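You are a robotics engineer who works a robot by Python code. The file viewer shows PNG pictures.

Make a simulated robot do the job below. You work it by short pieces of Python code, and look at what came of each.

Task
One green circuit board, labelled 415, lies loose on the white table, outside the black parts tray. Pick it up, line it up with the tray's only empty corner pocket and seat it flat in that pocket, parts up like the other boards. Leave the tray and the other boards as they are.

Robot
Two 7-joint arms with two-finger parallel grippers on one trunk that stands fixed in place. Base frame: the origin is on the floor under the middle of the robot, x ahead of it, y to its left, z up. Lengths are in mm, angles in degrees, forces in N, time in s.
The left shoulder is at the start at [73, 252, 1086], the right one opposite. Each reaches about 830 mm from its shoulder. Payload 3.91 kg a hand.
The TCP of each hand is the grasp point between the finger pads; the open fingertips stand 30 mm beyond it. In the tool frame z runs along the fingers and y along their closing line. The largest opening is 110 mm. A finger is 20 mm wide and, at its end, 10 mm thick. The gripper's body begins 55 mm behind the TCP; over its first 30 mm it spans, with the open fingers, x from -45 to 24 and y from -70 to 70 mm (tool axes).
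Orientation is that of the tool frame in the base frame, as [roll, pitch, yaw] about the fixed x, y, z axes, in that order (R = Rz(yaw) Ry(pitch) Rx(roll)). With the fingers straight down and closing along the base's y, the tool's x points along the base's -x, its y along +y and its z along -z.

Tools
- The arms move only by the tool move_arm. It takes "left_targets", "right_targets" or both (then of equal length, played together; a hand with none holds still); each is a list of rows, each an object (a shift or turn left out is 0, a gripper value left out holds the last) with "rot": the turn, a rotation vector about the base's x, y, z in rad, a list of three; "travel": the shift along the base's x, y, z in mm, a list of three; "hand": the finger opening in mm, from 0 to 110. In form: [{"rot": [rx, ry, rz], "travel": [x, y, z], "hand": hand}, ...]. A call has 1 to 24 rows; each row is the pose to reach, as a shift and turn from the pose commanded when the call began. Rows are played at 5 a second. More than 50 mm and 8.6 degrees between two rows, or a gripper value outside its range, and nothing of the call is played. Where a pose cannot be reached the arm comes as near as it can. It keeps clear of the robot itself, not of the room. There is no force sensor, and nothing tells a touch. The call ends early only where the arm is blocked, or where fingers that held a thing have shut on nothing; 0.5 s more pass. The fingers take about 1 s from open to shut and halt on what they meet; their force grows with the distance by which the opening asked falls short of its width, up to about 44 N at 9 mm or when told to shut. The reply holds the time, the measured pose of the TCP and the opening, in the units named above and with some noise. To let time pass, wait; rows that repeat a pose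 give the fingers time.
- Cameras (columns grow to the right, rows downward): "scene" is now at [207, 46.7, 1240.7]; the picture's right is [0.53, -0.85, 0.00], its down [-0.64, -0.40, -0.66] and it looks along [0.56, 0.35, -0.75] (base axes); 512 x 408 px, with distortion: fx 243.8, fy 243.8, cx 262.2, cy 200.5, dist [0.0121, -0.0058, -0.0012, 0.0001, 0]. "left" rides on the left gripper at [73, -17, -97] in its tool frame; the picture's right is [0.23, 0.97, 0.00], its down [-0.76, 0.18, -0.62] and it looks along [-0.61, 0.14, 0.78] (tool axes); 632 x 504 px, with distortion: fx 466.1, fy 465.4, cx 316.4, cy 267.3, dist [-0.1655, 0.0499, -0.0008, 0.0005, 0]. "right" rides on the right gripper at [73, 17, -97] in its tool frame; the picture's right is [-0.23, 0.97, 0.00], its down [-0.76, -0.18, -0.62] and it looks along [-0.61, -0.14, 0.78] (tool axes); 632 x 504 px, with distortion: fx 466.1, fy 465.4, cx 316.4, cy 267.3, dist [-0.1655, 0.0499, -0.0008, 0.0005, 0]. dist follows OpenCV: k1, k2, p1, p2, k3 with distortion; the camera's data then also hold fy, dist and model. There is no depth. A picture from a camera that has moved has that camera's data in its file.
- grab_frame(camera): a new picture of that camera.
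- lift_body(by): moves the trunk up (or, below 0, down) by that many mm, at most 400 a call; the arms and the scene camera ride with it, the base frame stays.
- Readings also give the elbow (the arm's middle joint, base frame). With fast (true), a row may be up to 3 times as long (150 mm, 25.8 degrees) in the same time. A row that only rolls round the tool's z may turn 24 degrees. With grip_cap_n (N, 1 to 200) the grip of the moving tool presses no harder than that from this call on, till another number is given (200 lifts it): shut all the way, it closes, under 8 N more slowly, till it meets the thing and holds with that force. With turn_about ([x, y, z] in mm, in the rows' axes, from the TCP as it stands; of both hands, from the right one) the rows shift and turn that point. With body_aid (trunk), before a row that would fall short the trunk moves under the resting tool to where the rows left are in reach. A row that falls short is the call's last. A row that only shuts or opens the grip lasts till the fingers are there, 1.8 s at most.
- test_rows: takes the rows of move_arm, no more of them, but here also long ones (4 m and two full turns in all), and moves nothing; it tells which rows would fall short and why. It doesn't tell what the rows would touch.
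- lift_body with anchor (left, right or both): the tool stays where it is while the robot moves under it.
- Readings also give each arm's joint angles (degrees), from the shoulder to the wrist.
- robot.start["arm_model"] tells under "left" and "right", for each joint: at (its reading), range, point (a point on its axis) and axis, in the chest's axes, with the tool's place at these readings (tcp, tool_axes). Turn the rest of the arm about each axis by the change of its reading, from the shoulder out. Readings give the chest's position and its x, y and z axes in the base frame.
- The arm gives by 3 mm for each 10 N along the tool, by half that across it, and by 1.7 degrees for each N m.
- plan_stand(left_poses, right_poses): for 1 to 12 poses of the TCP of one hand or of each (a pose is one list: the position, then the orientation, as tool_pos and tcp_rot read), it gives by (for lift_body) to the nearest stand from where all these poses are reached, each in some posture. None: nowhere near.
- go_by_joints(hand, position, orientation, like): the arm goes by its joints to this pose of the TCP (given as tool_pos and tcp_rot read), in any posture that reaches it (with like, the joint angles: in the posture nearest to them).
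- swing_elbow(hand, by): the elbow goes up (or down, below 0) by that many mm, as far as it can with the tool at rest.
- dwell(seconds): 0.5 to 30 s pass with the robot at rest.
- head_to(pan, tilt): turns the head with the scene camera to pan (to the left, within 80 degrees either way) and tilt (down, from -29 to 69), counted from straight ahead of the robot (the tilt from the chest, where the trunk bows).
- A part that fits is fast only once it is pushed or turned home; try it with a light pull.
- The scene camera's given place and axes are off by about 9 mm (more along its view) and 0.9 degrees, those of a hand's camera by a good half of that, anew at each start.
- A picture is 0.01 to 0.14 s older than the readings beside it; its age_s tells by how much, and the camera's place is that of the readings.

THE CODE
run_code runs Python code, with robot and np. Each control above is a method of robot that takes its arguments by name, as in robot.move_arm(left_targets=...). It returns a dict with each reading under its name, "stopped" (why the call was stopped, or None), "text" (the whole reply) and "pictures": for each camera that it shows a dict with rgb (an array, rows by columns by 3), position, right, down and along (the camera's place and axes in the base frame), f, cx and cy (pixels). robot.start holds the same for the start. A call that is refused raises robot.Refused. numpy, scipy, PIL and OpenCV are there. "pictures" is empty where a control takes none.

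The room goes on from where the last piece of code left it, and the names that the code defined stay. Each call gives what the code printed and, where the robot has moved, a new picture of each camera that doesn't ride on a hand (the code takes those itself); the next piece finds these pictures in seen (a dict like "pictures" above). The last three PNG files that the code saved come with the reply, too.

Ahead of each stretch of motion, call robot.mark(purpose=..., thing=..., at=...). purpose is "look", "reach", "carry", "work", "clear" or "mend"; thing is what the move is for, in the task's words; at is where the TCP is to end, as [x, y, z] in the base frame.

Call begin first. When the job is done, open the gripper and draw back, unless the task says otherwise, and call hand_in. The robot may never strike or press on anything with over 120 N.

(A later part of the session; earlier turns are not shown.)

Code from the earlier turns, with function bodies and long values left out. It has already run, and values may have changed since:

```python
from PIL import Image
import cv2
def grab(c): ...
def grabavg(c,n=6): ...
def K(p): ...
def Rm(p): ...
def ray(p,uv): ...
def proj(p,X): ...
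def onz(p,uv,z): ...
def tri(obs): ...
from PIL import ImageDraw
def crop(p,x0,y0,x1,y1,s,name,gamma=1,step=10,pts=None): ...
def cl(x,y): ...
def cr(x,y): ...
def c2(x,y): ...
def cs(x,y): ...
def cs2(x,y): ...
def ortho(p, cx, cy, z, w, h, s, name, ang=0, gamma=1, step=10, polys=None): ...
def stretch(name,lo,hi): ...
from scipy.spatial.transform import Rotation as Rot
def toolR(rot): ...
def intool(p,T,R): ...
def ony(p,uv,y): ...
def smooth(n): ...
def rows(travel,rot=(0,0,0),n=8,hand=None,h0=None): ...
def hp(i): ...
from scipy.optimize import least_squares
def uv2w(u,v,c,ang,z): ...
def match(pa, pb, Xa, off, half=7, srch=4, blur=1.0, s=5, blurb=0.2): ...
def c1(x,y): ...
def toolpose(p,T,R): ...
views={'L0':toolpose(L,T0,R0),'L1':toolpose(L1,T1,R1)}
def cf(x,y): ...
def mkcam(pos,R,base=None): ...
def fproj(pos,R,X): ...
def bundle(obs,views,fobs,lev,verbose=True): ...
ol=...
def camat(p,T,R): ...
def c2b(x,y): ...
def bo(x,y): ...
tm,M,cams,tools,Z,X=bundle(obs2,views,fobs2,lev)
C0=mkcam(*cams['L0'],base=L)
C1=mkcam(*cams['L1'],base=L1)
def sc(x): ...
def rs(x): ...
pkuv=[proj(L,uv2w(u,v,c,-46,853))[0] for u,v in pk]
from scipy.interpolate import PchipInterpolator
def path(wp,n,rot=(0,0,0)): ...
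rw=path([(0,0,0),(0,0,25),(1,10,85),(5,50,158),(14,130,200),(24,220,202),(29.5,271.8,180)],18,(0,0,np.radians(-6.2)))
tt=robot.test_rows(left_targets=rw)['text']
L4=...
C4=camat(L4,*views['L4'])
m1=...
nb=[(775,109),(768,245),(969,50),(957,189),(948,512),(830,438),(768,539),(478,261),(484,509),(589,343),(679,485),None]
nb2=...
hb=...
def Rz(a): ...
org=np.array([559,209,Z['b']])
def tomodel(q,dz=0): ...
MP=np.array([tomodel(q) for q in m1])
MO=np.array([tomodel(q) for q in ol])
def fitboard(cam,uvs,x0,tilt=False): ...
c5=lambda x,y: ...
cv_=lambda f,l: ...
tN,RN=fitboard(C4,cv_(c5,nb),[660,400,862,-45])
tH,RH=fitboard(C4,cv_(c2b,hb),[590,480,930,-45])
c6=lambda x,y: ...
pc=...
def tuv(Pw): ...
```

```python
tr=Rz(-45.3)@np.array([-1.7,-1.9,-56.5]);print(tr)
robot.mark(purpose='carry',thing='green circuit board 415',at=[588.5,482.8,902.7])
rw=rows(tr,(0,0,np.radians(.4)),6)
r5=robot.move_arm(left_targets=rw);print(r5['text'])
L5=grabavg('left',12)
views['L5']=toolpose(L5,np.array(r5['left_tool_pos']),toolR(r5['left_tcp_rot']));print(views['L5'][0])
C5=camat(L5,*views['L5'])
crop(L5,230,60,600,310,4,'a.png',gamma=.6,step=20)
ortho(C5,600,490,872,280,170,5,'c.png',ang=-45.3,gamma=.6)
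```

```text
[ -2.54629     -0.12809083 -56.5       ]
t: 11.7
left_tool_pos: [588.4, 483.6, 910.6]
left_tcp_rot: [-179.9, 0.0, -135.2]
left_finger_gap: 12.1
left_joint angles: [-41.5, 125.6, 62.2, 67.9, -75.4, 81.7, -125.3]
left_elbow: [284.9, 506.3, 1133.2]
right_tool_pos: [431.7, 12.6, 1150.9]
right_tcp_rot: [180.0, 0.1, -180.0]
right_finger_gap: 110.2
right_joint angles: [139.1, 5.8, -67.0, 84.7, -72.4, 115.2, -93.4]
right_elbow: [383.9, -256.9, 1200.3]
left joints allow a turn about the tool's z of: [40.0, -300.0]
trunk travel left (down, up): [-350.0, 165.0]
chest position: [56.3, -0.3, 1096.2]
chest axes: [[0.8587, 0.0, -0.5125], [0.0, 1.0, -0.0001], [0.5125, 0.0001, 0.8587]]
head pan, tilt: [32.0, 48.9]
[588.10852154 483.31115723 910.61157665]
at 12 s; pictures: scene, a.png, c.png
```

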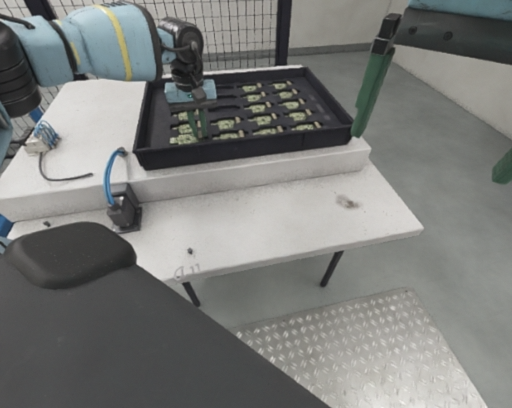

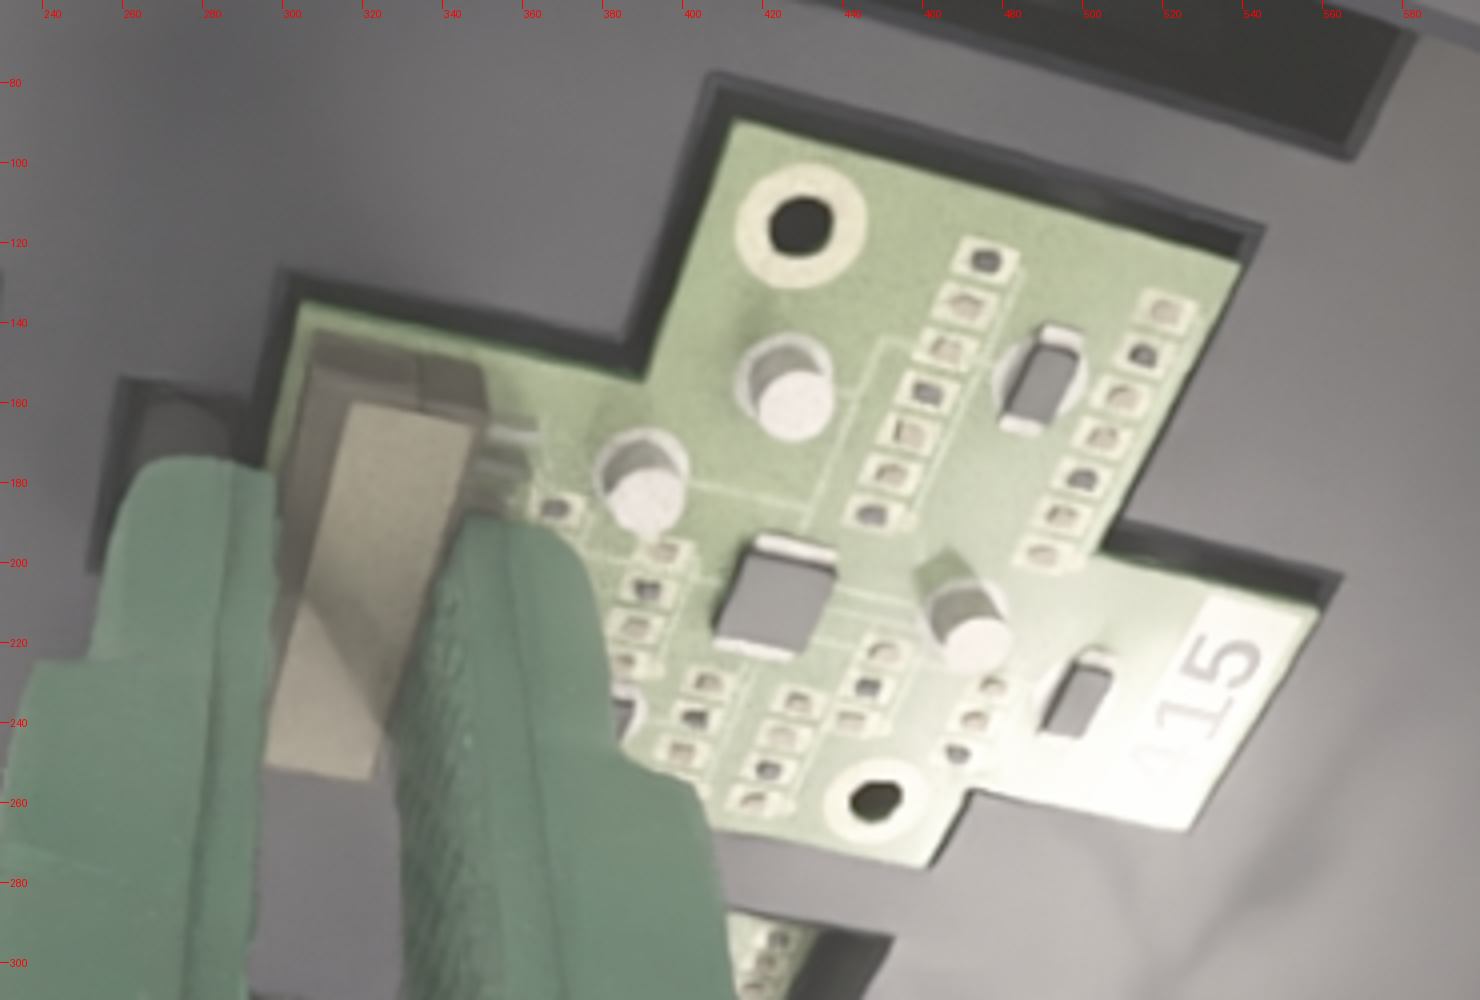

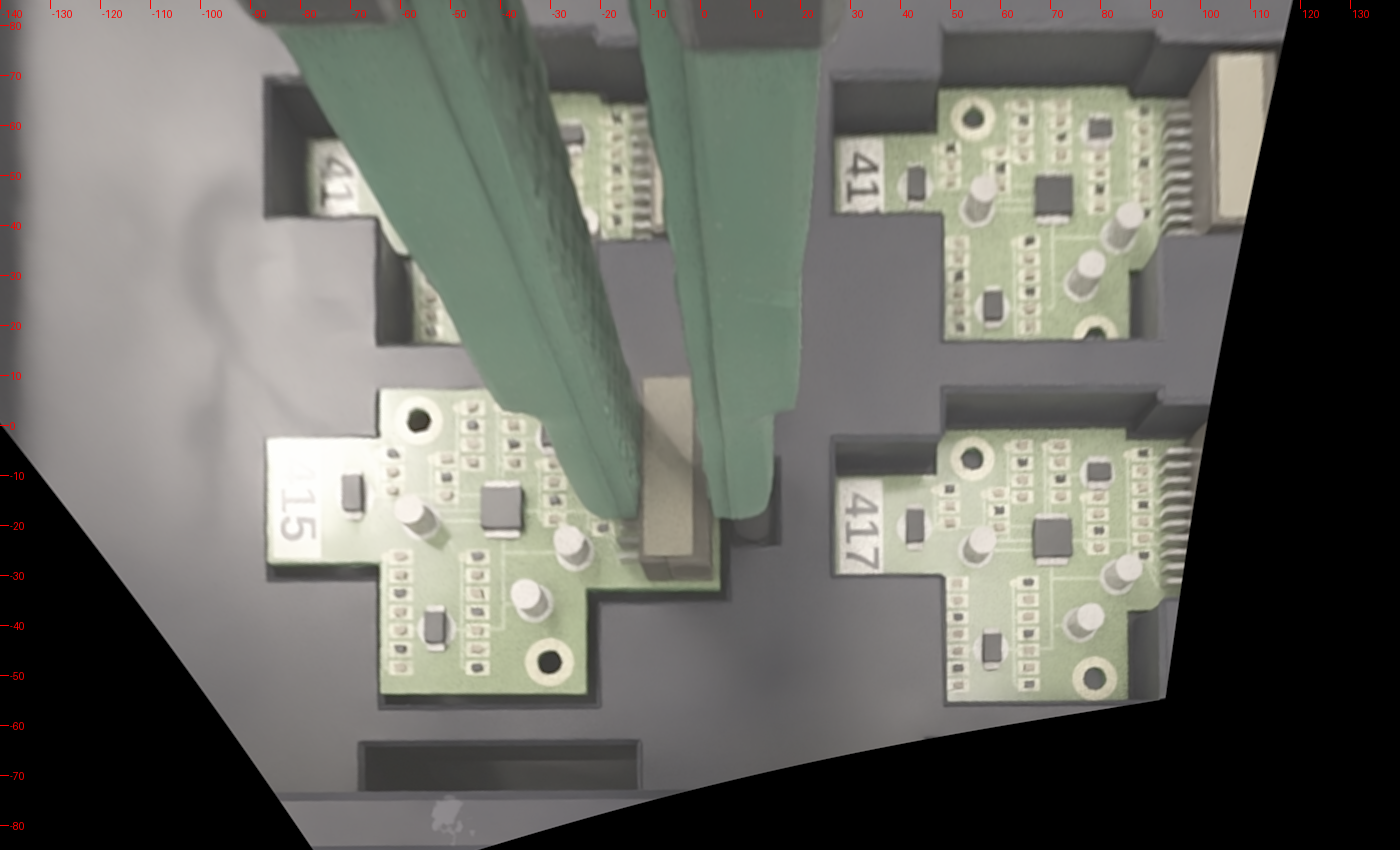

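```python
c7=lambda x,y:(230+x/4-.5,60+y/4-.5)
tH,RH=fitboard(C5,cv_(c2b,hb),[590,480,876,-45])
def fromortho(cam,x,y,z=872): return proj(cam,uv2w((x-700)/5,-(y-425)/5,(600,490),-45.3,z))[0]
# neighbour features by matching L4 -> L5
uvs=[]
for i,q in enumerate(nb):
    m=None if q is None else match(C4,C5,RN@MP[i]+tN,(0,0),half=2,srch=2,blur=.15,s=8,blurb=.25)
    uvs.append(None if m is None or m[2]<.7 else m[1])
tN5,RN5=fitboard(C5,uvs,[660,400,862,-45])
hc={'neckN':(301,302),'in':(645,382),'lobeR':(733,118),'lobeL':(1241,265),'tabN':(1319,608),'tabF':(1186,831),'c3':(924,867)}
p5={'neckN':(279,265),'in':(618,332),'lobeR':(709,68),'lobeL':(1269,225),'tabN':(1346,574),'notchN':(118,374),'notchF':(84,573)}
print('held',tH[2],{k:tuv(onz(C5,c7(*q),tH[2]))[:2].round(1).tolist() for k,q in hc.items()})
for z in (871,872,873): print(z,{k:tuv(onz(C5,c7(*q),z))[:2].round(1).tolist() for k,q in p5.items()})
for q in [(958,720),(1225,667),(1276,343),(1131,1316),(912,1342)]:
    Xa=onz(C4,c5(*q),872)
    print(tuv(Xa).round(1))
ortho(C5,*uv2w(55,-10,(600,490),-45.3,872),100,100,11,'c.png',ang=-45.3,gamma=.5,step=5)
```

```text
fit [585.95 480.47 875.72 -45.13] rms 0.26
fit [664.51 401.42 864.35 -44.4 ] rms 0.16
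held 875.723563980082 {'neckN': [4.2, -34.4], 'in': [-21.9, -34.3], 'lobeR': [-21.6, -54.7], 'lobeL': [-61.7, -54.5], 'tabN': [-83.4, -29.4], 'tabF': [-83.9, -5.1], 'c3': [-61.7, 4.4]}
871 {'neckN': [6.1, -35.0], 'in': [-19.9, -35.8], 'lobeR': [-20.0, -56.5], 'lobeL': [-65.1, -56.8], 'tabN': [-87.5, -31.0], 'notchN': [16.3, -23.6], 'notchF': [16.2, -5.4]}
872 {'neckN': [6.1, -35.4], 'in': [-19.7, -36.1], 'lobeR': [-19.8, -56.7], 'lobeL': [-64.5, -57.1], 'tabN': [-86.8, -31.4], 'notchN': [16.3, -24.1], 'notchF': [16.2, -6.0]}
873 {'neckN': [6.2, -35.8], 'in': [-19.4, -36.5], 'lobeR': [-19.5, -56.9], 'lobeL': [-63.9, -57.3], 'tabN': [-86.0, -31.8], 'notchN': [16.2, -24.6], 'notchF': [16.1, -6.7]}
[ 49.3   7.  872. ]
[ 27.1  -2.7 872. ]
[ 27.3 -30.8 872. ]
[ 26.9  69.6 872. ]
[ 49.2  78.4 872. ]
at 12 s; pictures: c.png
```

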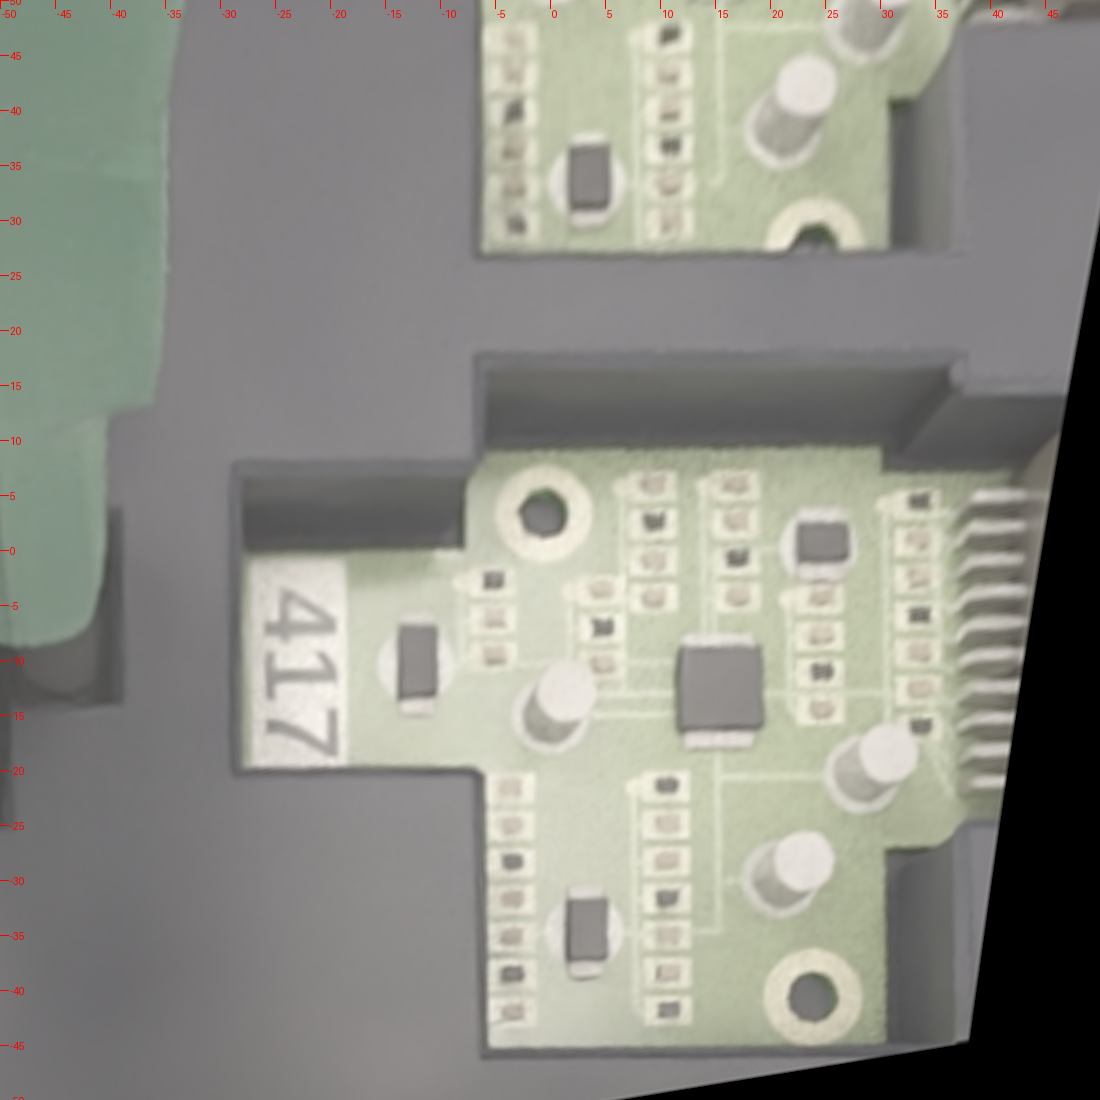

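```python
def prof(cam,u,v,axis,z=872,half=3,w=4):
    s=np.arange(-half,half+.01,.05);tt=np.linspace(-w,w,21)
    U,V=(np.meshgrid(u+s,v+tt) if axis=='u' else np.meshgrid(v+s,u+tt)[::-1])
    Pw=np.stack([U,V,0*U],-1)@Rz(-45.3).T+[600,490,z];q=fproj(cam['position'],Rm(cam),Pw).astype('float32')
    return s,cv2.remap(cam['rgb'].mean(2).astype('float32'),q[...,0],q[...,1],cv2.INTER_CUBIC).mean(0)
edges=[(-75,69,'v'),(37,69.5,'v'),(70,78.5,'v'),(62,17,'v'),(70,7,'v'),(37,-2.7,'v'),(-40,-63.5,'v'),(42,-30,'v'),(-86,64,'u'),(-67,-68,'u'),(27.5,-18,'u'),(27.5,52,'u')]
im=Image.new('RGB',(1400,900),'white');d=ImageDraw.Draw(im)
for i,(u,v,a) in enumerate(edges):
    x0=(i%4)*350;y0=(i//4)*300;d.text((x0+5,y0+5),str((u,v,a)),fill='black');o=[]
    for k in range(-3,4): d.line([x0+175+k*50,y0+20,x0+175+k*50,y0+280],fill=(220,220,220))
    for cam,col in((C4,'blue'),(C5,'red')):
        s,g=prof(cam,u,v,a,w=3);g=(g-g.min())/(g.max()-g.min());d.line([(x0+175+a_*50,y0+280-b_*250) for a_,b_ in zip(s,g)],fill=col)
        gr=np.abs(np.gradient(cv2.GaussianBlur(g[None],(0,0),4)[0]));o.append(s[gr.argmax()])
    cs_=[tuv(c['position']) for c in(C4,C5)];j=0 if a=='u' else 1
    print(u,v,a,np.round(o,2),round(o[1]-o[0],2),'slope diff',round(((u,v)[j]-cs_[1][j])/(cs_[1][2]-872)-((u,v)[j]-cs_[0][j])/(cs_[0][2]-872),2))
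im.save('a.png')
```

```text
-75 69 v [ 0.4 -2.5] -2.9 slope diff 0.37
37 69.5 v [-0.35 -0.4 ] -0.05 slope diff 0.37
70 78.5 v [-0.15  0.5 ] 0.65 slope diff 0.39
62 17 v [-0.05  0.2 ] 0.25 slope diff 0.25
70 7 v [0.75 1.15] 0.4 slope diff 0.22
37 -2.7 v [0.55 1.  ] 0.45 slope diff 0.2
-40 -63.5 v [0.4  0.65] 0.25 slope diff 0.06
42 -30 v [0.2  0.45] 0.25 slope diff 0.14
-86 64 u [-0.2  -1.55] -1.35 slope diff -0.21
-67 -68 u [-0.3 -1.6] -1.3 slope diff -0.17
27.5 -18 u [ 0.75 -0.45] -1.2 slope diff 0.05
27.5 52 u [1.3  0.45] -0.85 slope diff 0.05
at 12 s; pictures: a.png
```

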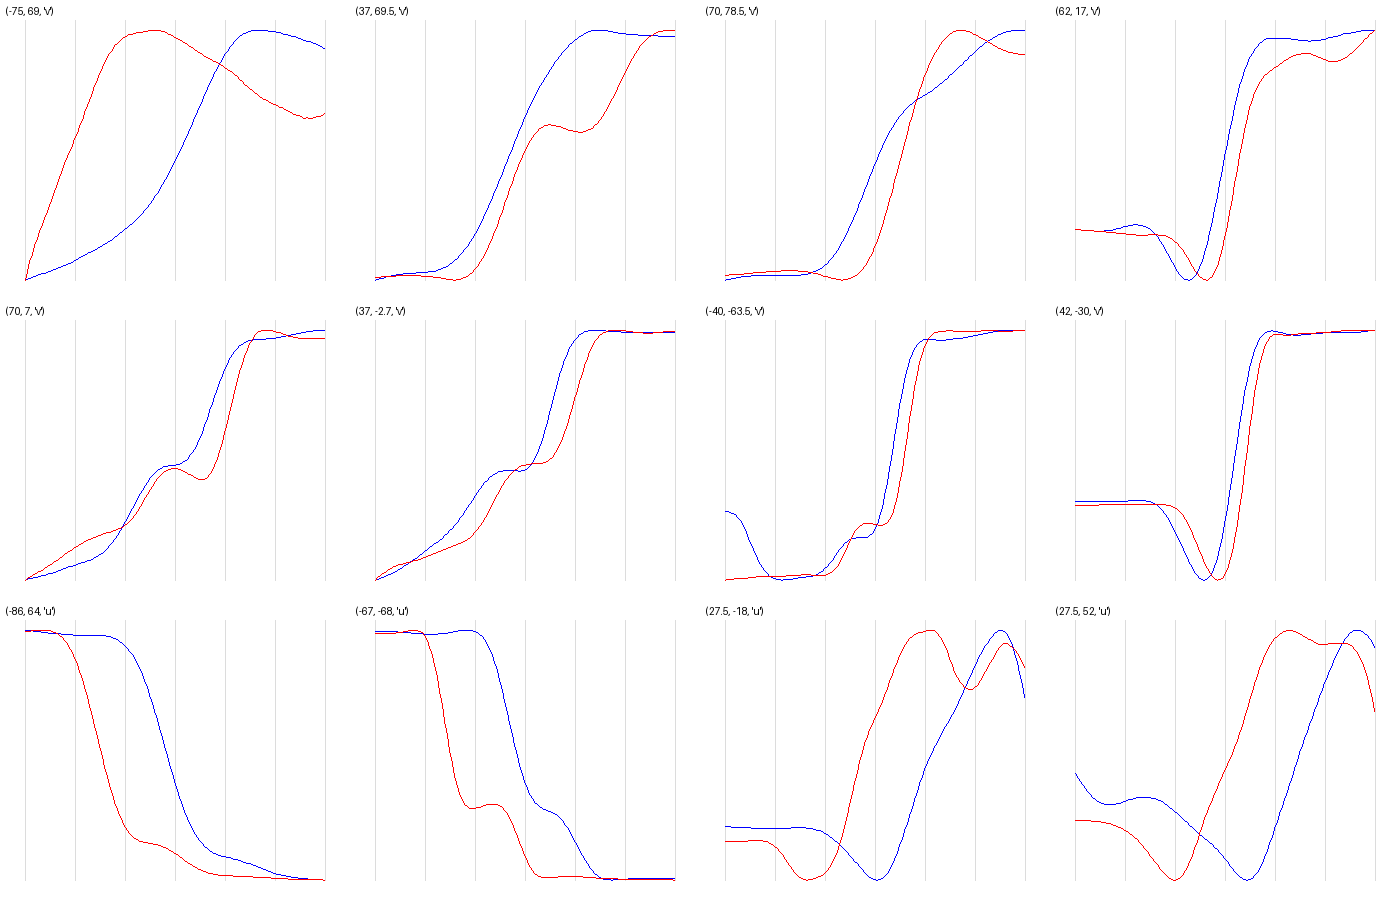

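```python
tr=Rz(-45.3)@np.array([-.15,.2,-7.4])
robot.mark(purpose='carry',thing='green circuit board 415',at=[588.2,483.5,903.2])
r6=robot.move_arm(left_targets=rows(tr,(0,0,np.radians(.3)),4));print(r6['text'])
L6=grabavg('left',12)
views['L6']=toolpose(L6,np.array(r6['left_tool_pos']),toolR(r6['left_tcp_rot']));print(views['L6'][0])
C6=camat(L6,*views['L6'])
def track(Ca,t,R,Cb,dz=0,tilt=False,thr=.7,srch=2):
    uvs=[]
    for i in range(len(MP)):
        Xa=R@MP[i]+t;off=(onz(Cb,proj(Cb,Xa+[0,0,dz])[0],Xa[2])-Xa)[:2]
        m=match(Ca,Cb,Xa,off,half=2,srch=srch,blur=.15,s=8,blurb=.2)
        uvs.append(None if m is None or m[2]<thr or (i==8 and t[0]<620) else m[1])
    print(sum(u is not None for u in uvs),end=' ')
    return fitboard(Cb,uvs,list(t)+[-45],tilt)
tN6,RN6=track(C5,tN5,RN5,C6);tH6,RH6=track(C5,tH,RH,C6,-7.4);track(C5,tH,RH,C6,-7.4,True)
crop(L6,230,60,600,310,4,'a.png',gamma=.6,step=20)
```

```text
t: 12.8
left_tool_pos: [588.9, 483.4, 902.9]
left_tcp_rot: [-179.9, -0.1, -134.9]
left_finger_gap: 12.1
left_joint angles: [-42.1, 125.6, 61.9, 67.9, -75.3, 80.8, -124.9]
left_elbow: [284.1, 507.2, 1136.3]
right_tool_pos: [431.6, 12.5, 1150.9]
right_tcp_rot: [180.0, 0.1, -180.0]
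right_finger_gap: 110.2
right_joint angles: [139.1, 5.8, -67.0, 84.7, -72.4, 115.2, -93.4]
right_elbow: [383.9, -256.9, 1200.3]
left joints allow a turn about the tool's z of: [40.0, -300.0]
trunk travel left (down, up): [-350.0, 165.0]
chest position: [56.2, -0.4, 1096.2]
chest axes: [[0.8588, 0.0, -0.5124], [0.0, 1.0, 0.0], [0.5124, 0.0, 0.8588]]
head pan, tilt: [32.0, 48.9]
[588.73885765 483.2170683  903.69095481]
12 fit [664.7  401.26 864.33 -44.49] rms 0.17
11 fit [586.58 480.36 868.76 -44.79] rms 0.07
11 fit [ 5.8659e+02  4.8035e+02  8.6876e+02 -4.4750e+01 -1.2000e-01  4.0000e-02] rms 0.06
at 13 s; pictures: scene, a.png
```

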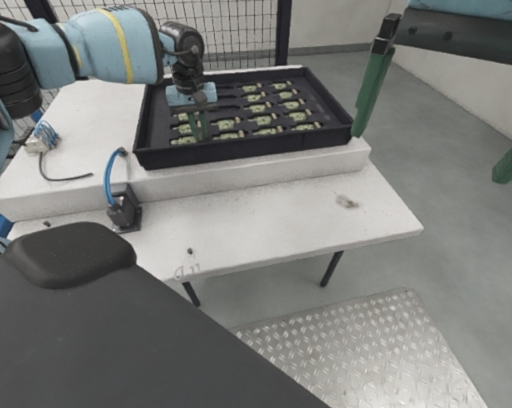

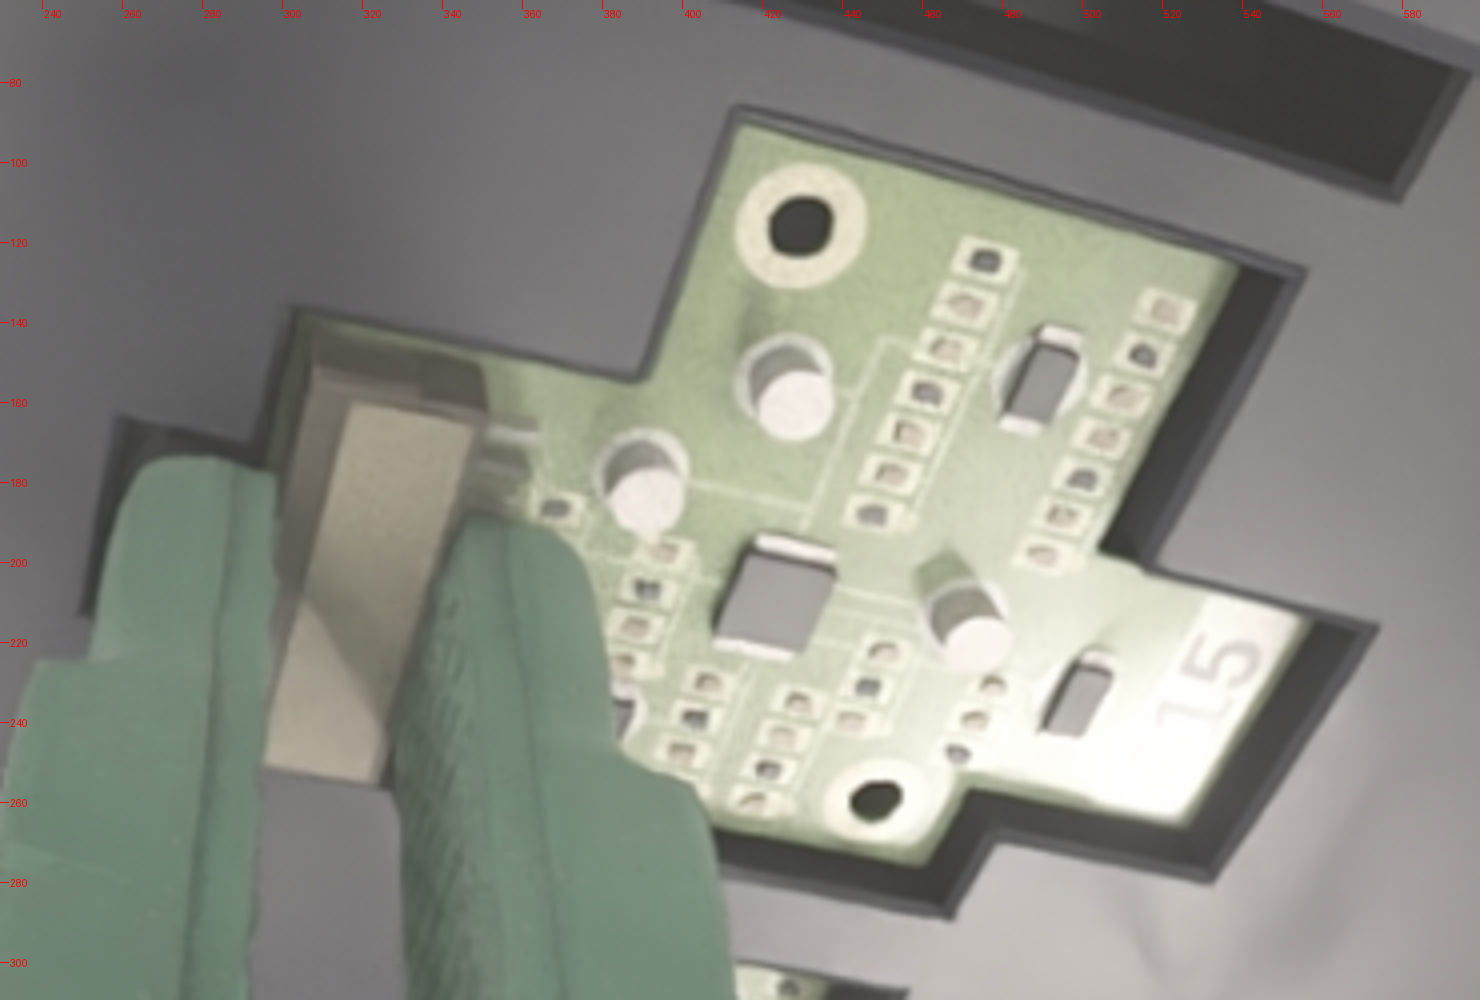

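```python
robot.mark(purpose='clear',thing='green circuit board 415',at=[588.6,483.3,903.2])
r7=robot.move_arm(left_targets=[{'hand':18}]);print(r7['text'][:120])
L7=grabavg('left',12)
views['L7']=toolpose(L7,np.array(r7['left_tool_pos']),toolR(r7['left_tcp_rot']));print(views['L7'][0])
C7=camat(L7,*views['L7'])
tN7,RN7=track(C6,tN6,RN6,C7);tH7,RH7=track(C6,tH6,RH6,C7,-4.4,srch=2.5);track(C6,tH6,RH6,C7,-4.4,True,srch=2.5)
crop(L7,230,60,600,310,4,'a.png',gamma=.6,step=20)
```

```text
t: 13.6
left_tool_pos: [588.9, 483.4, 902.8]
left_tcp_rot: [-179.9, -0.1, -134.9]
left_finger_gap: 18.1
left_joint angle
[588.73979455 483.21553982 903.59033576]
12 fit [664.69 401.26 864.3  -44.5 ] rms 0.05
10 fit [586.53 480.25 864.19 -44.89] rms 0.29
10 fit [ 5.8656e+02  4.8040e+02  8.6360e+02 -4.4850e+01  2.3000e-01  6.0000e-01] rms 0.26
at 14 s; pictures: scene, a.png
```

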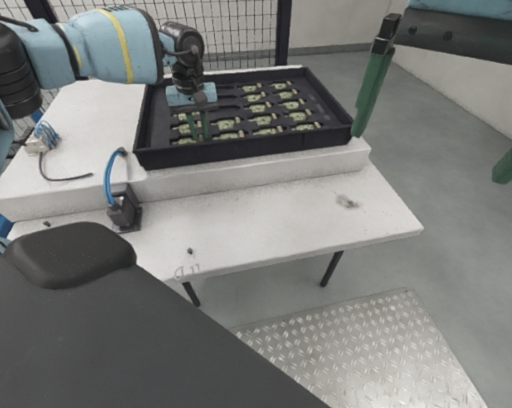

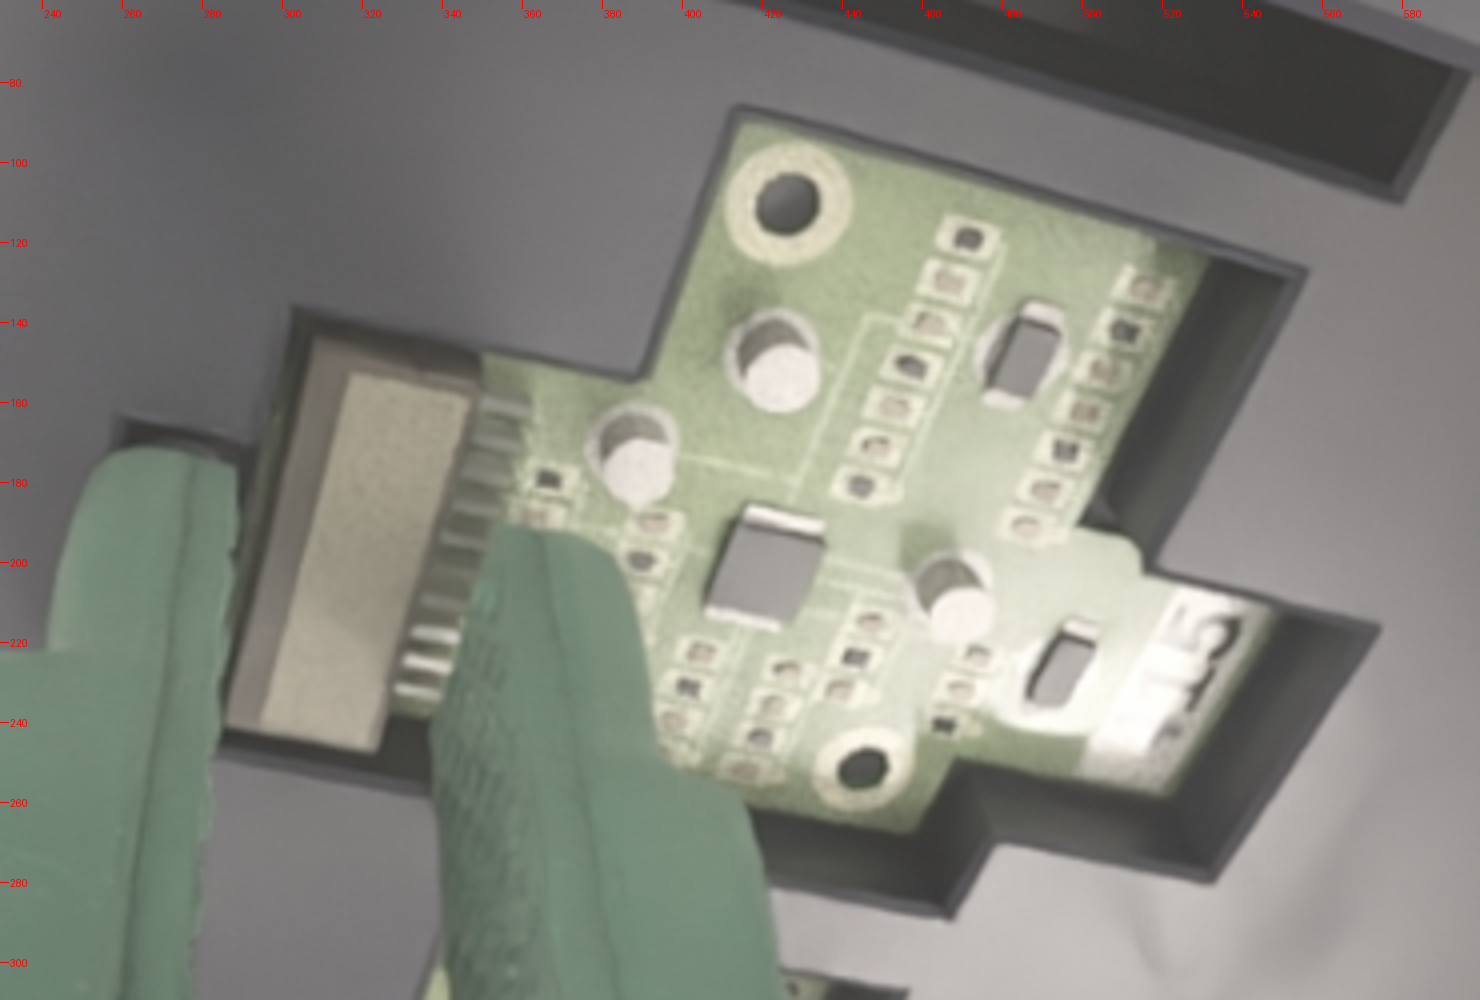

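```python
rw=path([(0,0,0),(0,0,50),(-20,-10,140)],8)
for r_,h in zip(rw,[18,24,35,48,60,72,80,80]): r_['hand']=h
tt=robot.test_rows(left_targets=rw)['text'];print(tt)
if 'every row' in tt:
    robot.mark(purpose='clear',thing='green circuit board 415',at=[568.6,473.3,1043])
    r8=robot.move_arm(left_targets=rw);print(r8['text'][:120])
    L8=grabavg('left',8);C8=camat(L8,*toolpose(L8,np.array(r8['left_tool_pos']),toolR(r8['left_tcp_rot'])))
    track(C7,tN7,RN7,C8);track(C7,tH7,RH7,C8)
    crop(L8,0,0,632,504,2,'a.png',gamma=.7,step=50)
    crop(grabavg('scene',4),125,60,365,180,6,'b.png',gamma=.6)
```

```text
every row is in reach
t: 15.7
left_tool_pos: [568.1, 473.9, 1042.8]
left_tcp_rot: [180.0, -0.2, -134.8]
left_finger_gap: 80.2
left_joint angle
12 fit [664.6  400.52 864.8  -44.55] rms 0.14
11 fit [586.58 479.77 864.2  -44.81] rms 0.21
at 16 s; pictures: scene, a.png, b.png
```

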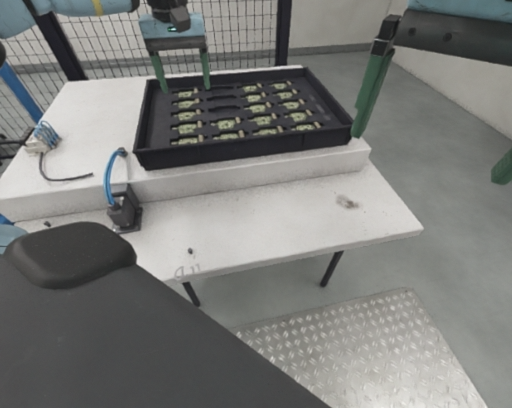

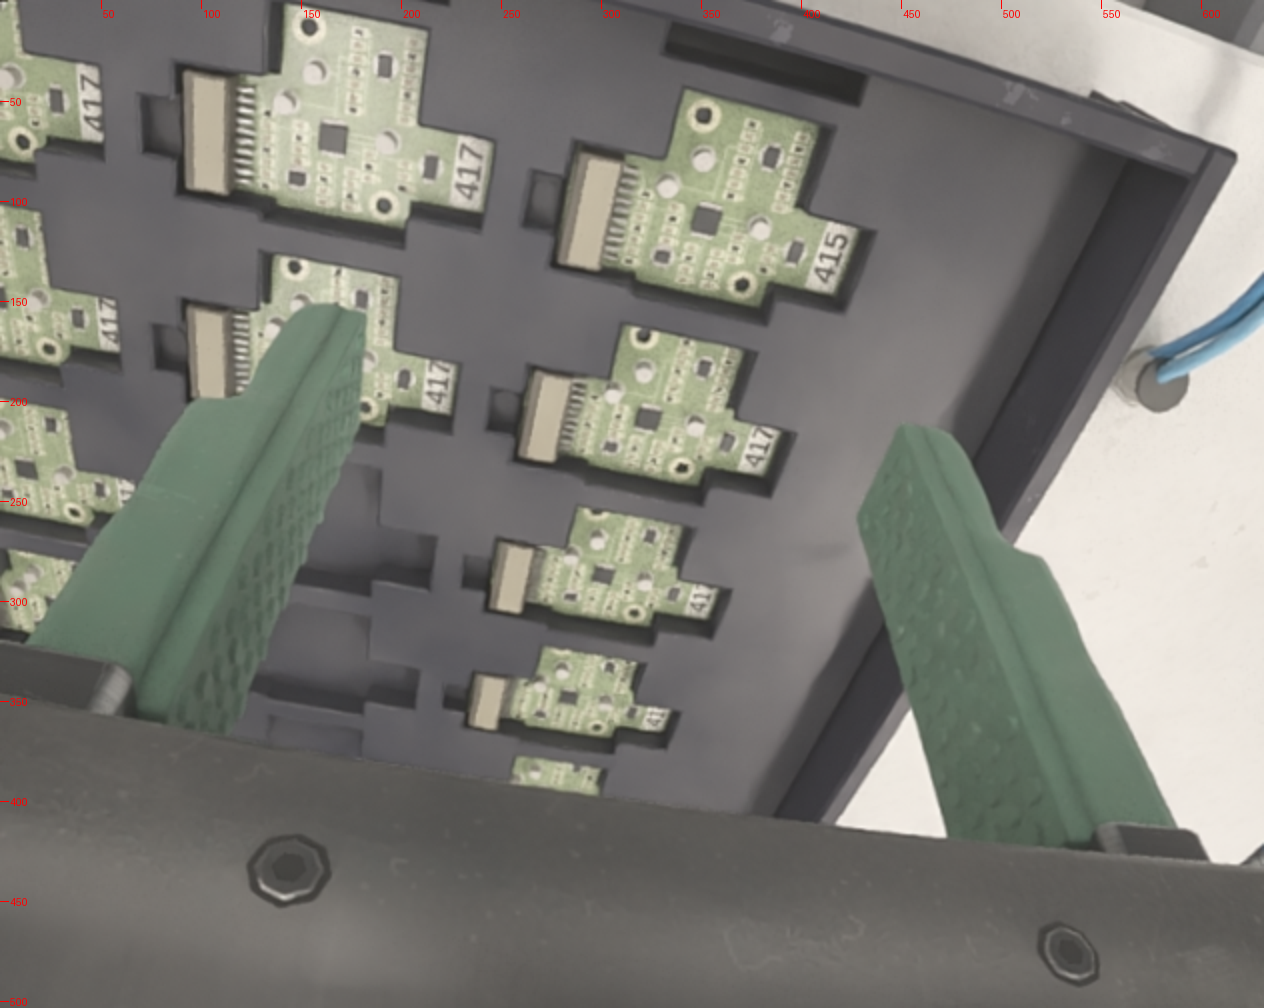

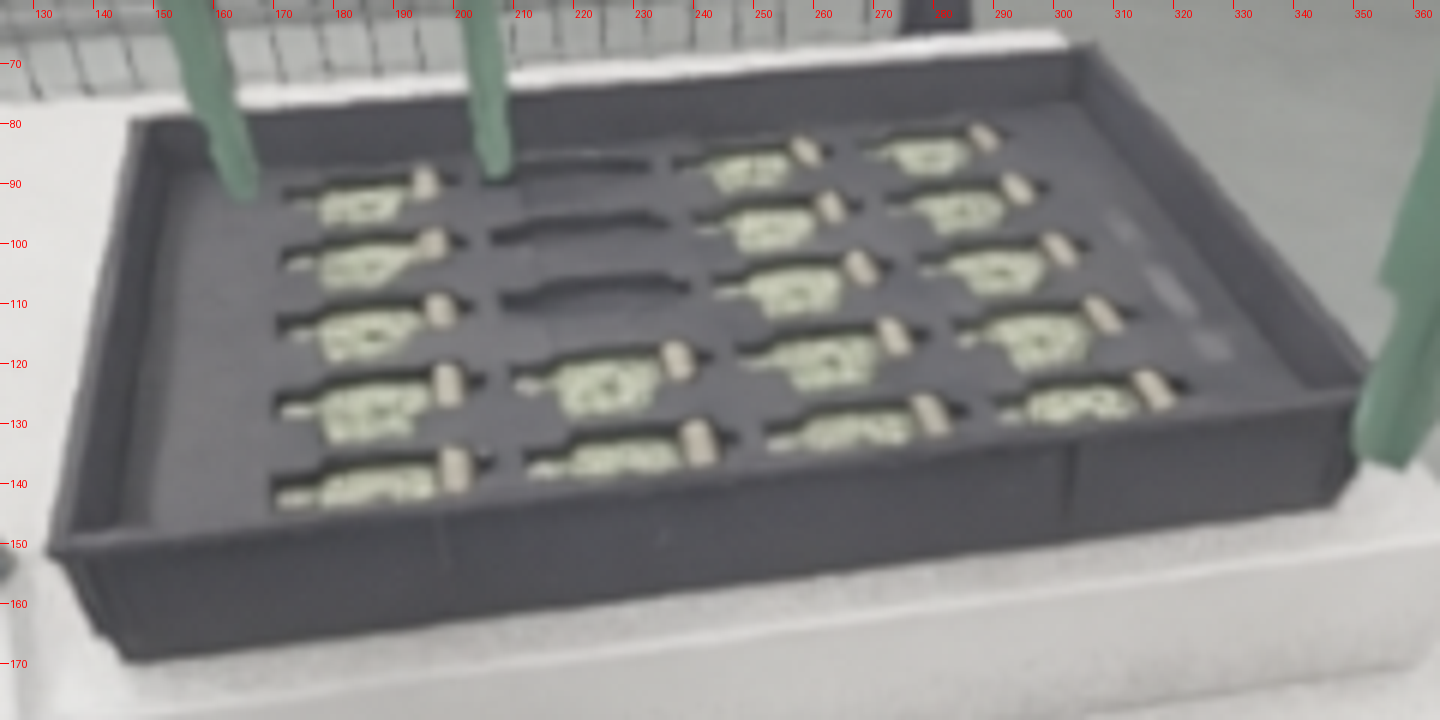

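Request:
hand_in()

```text
Handed in.
```

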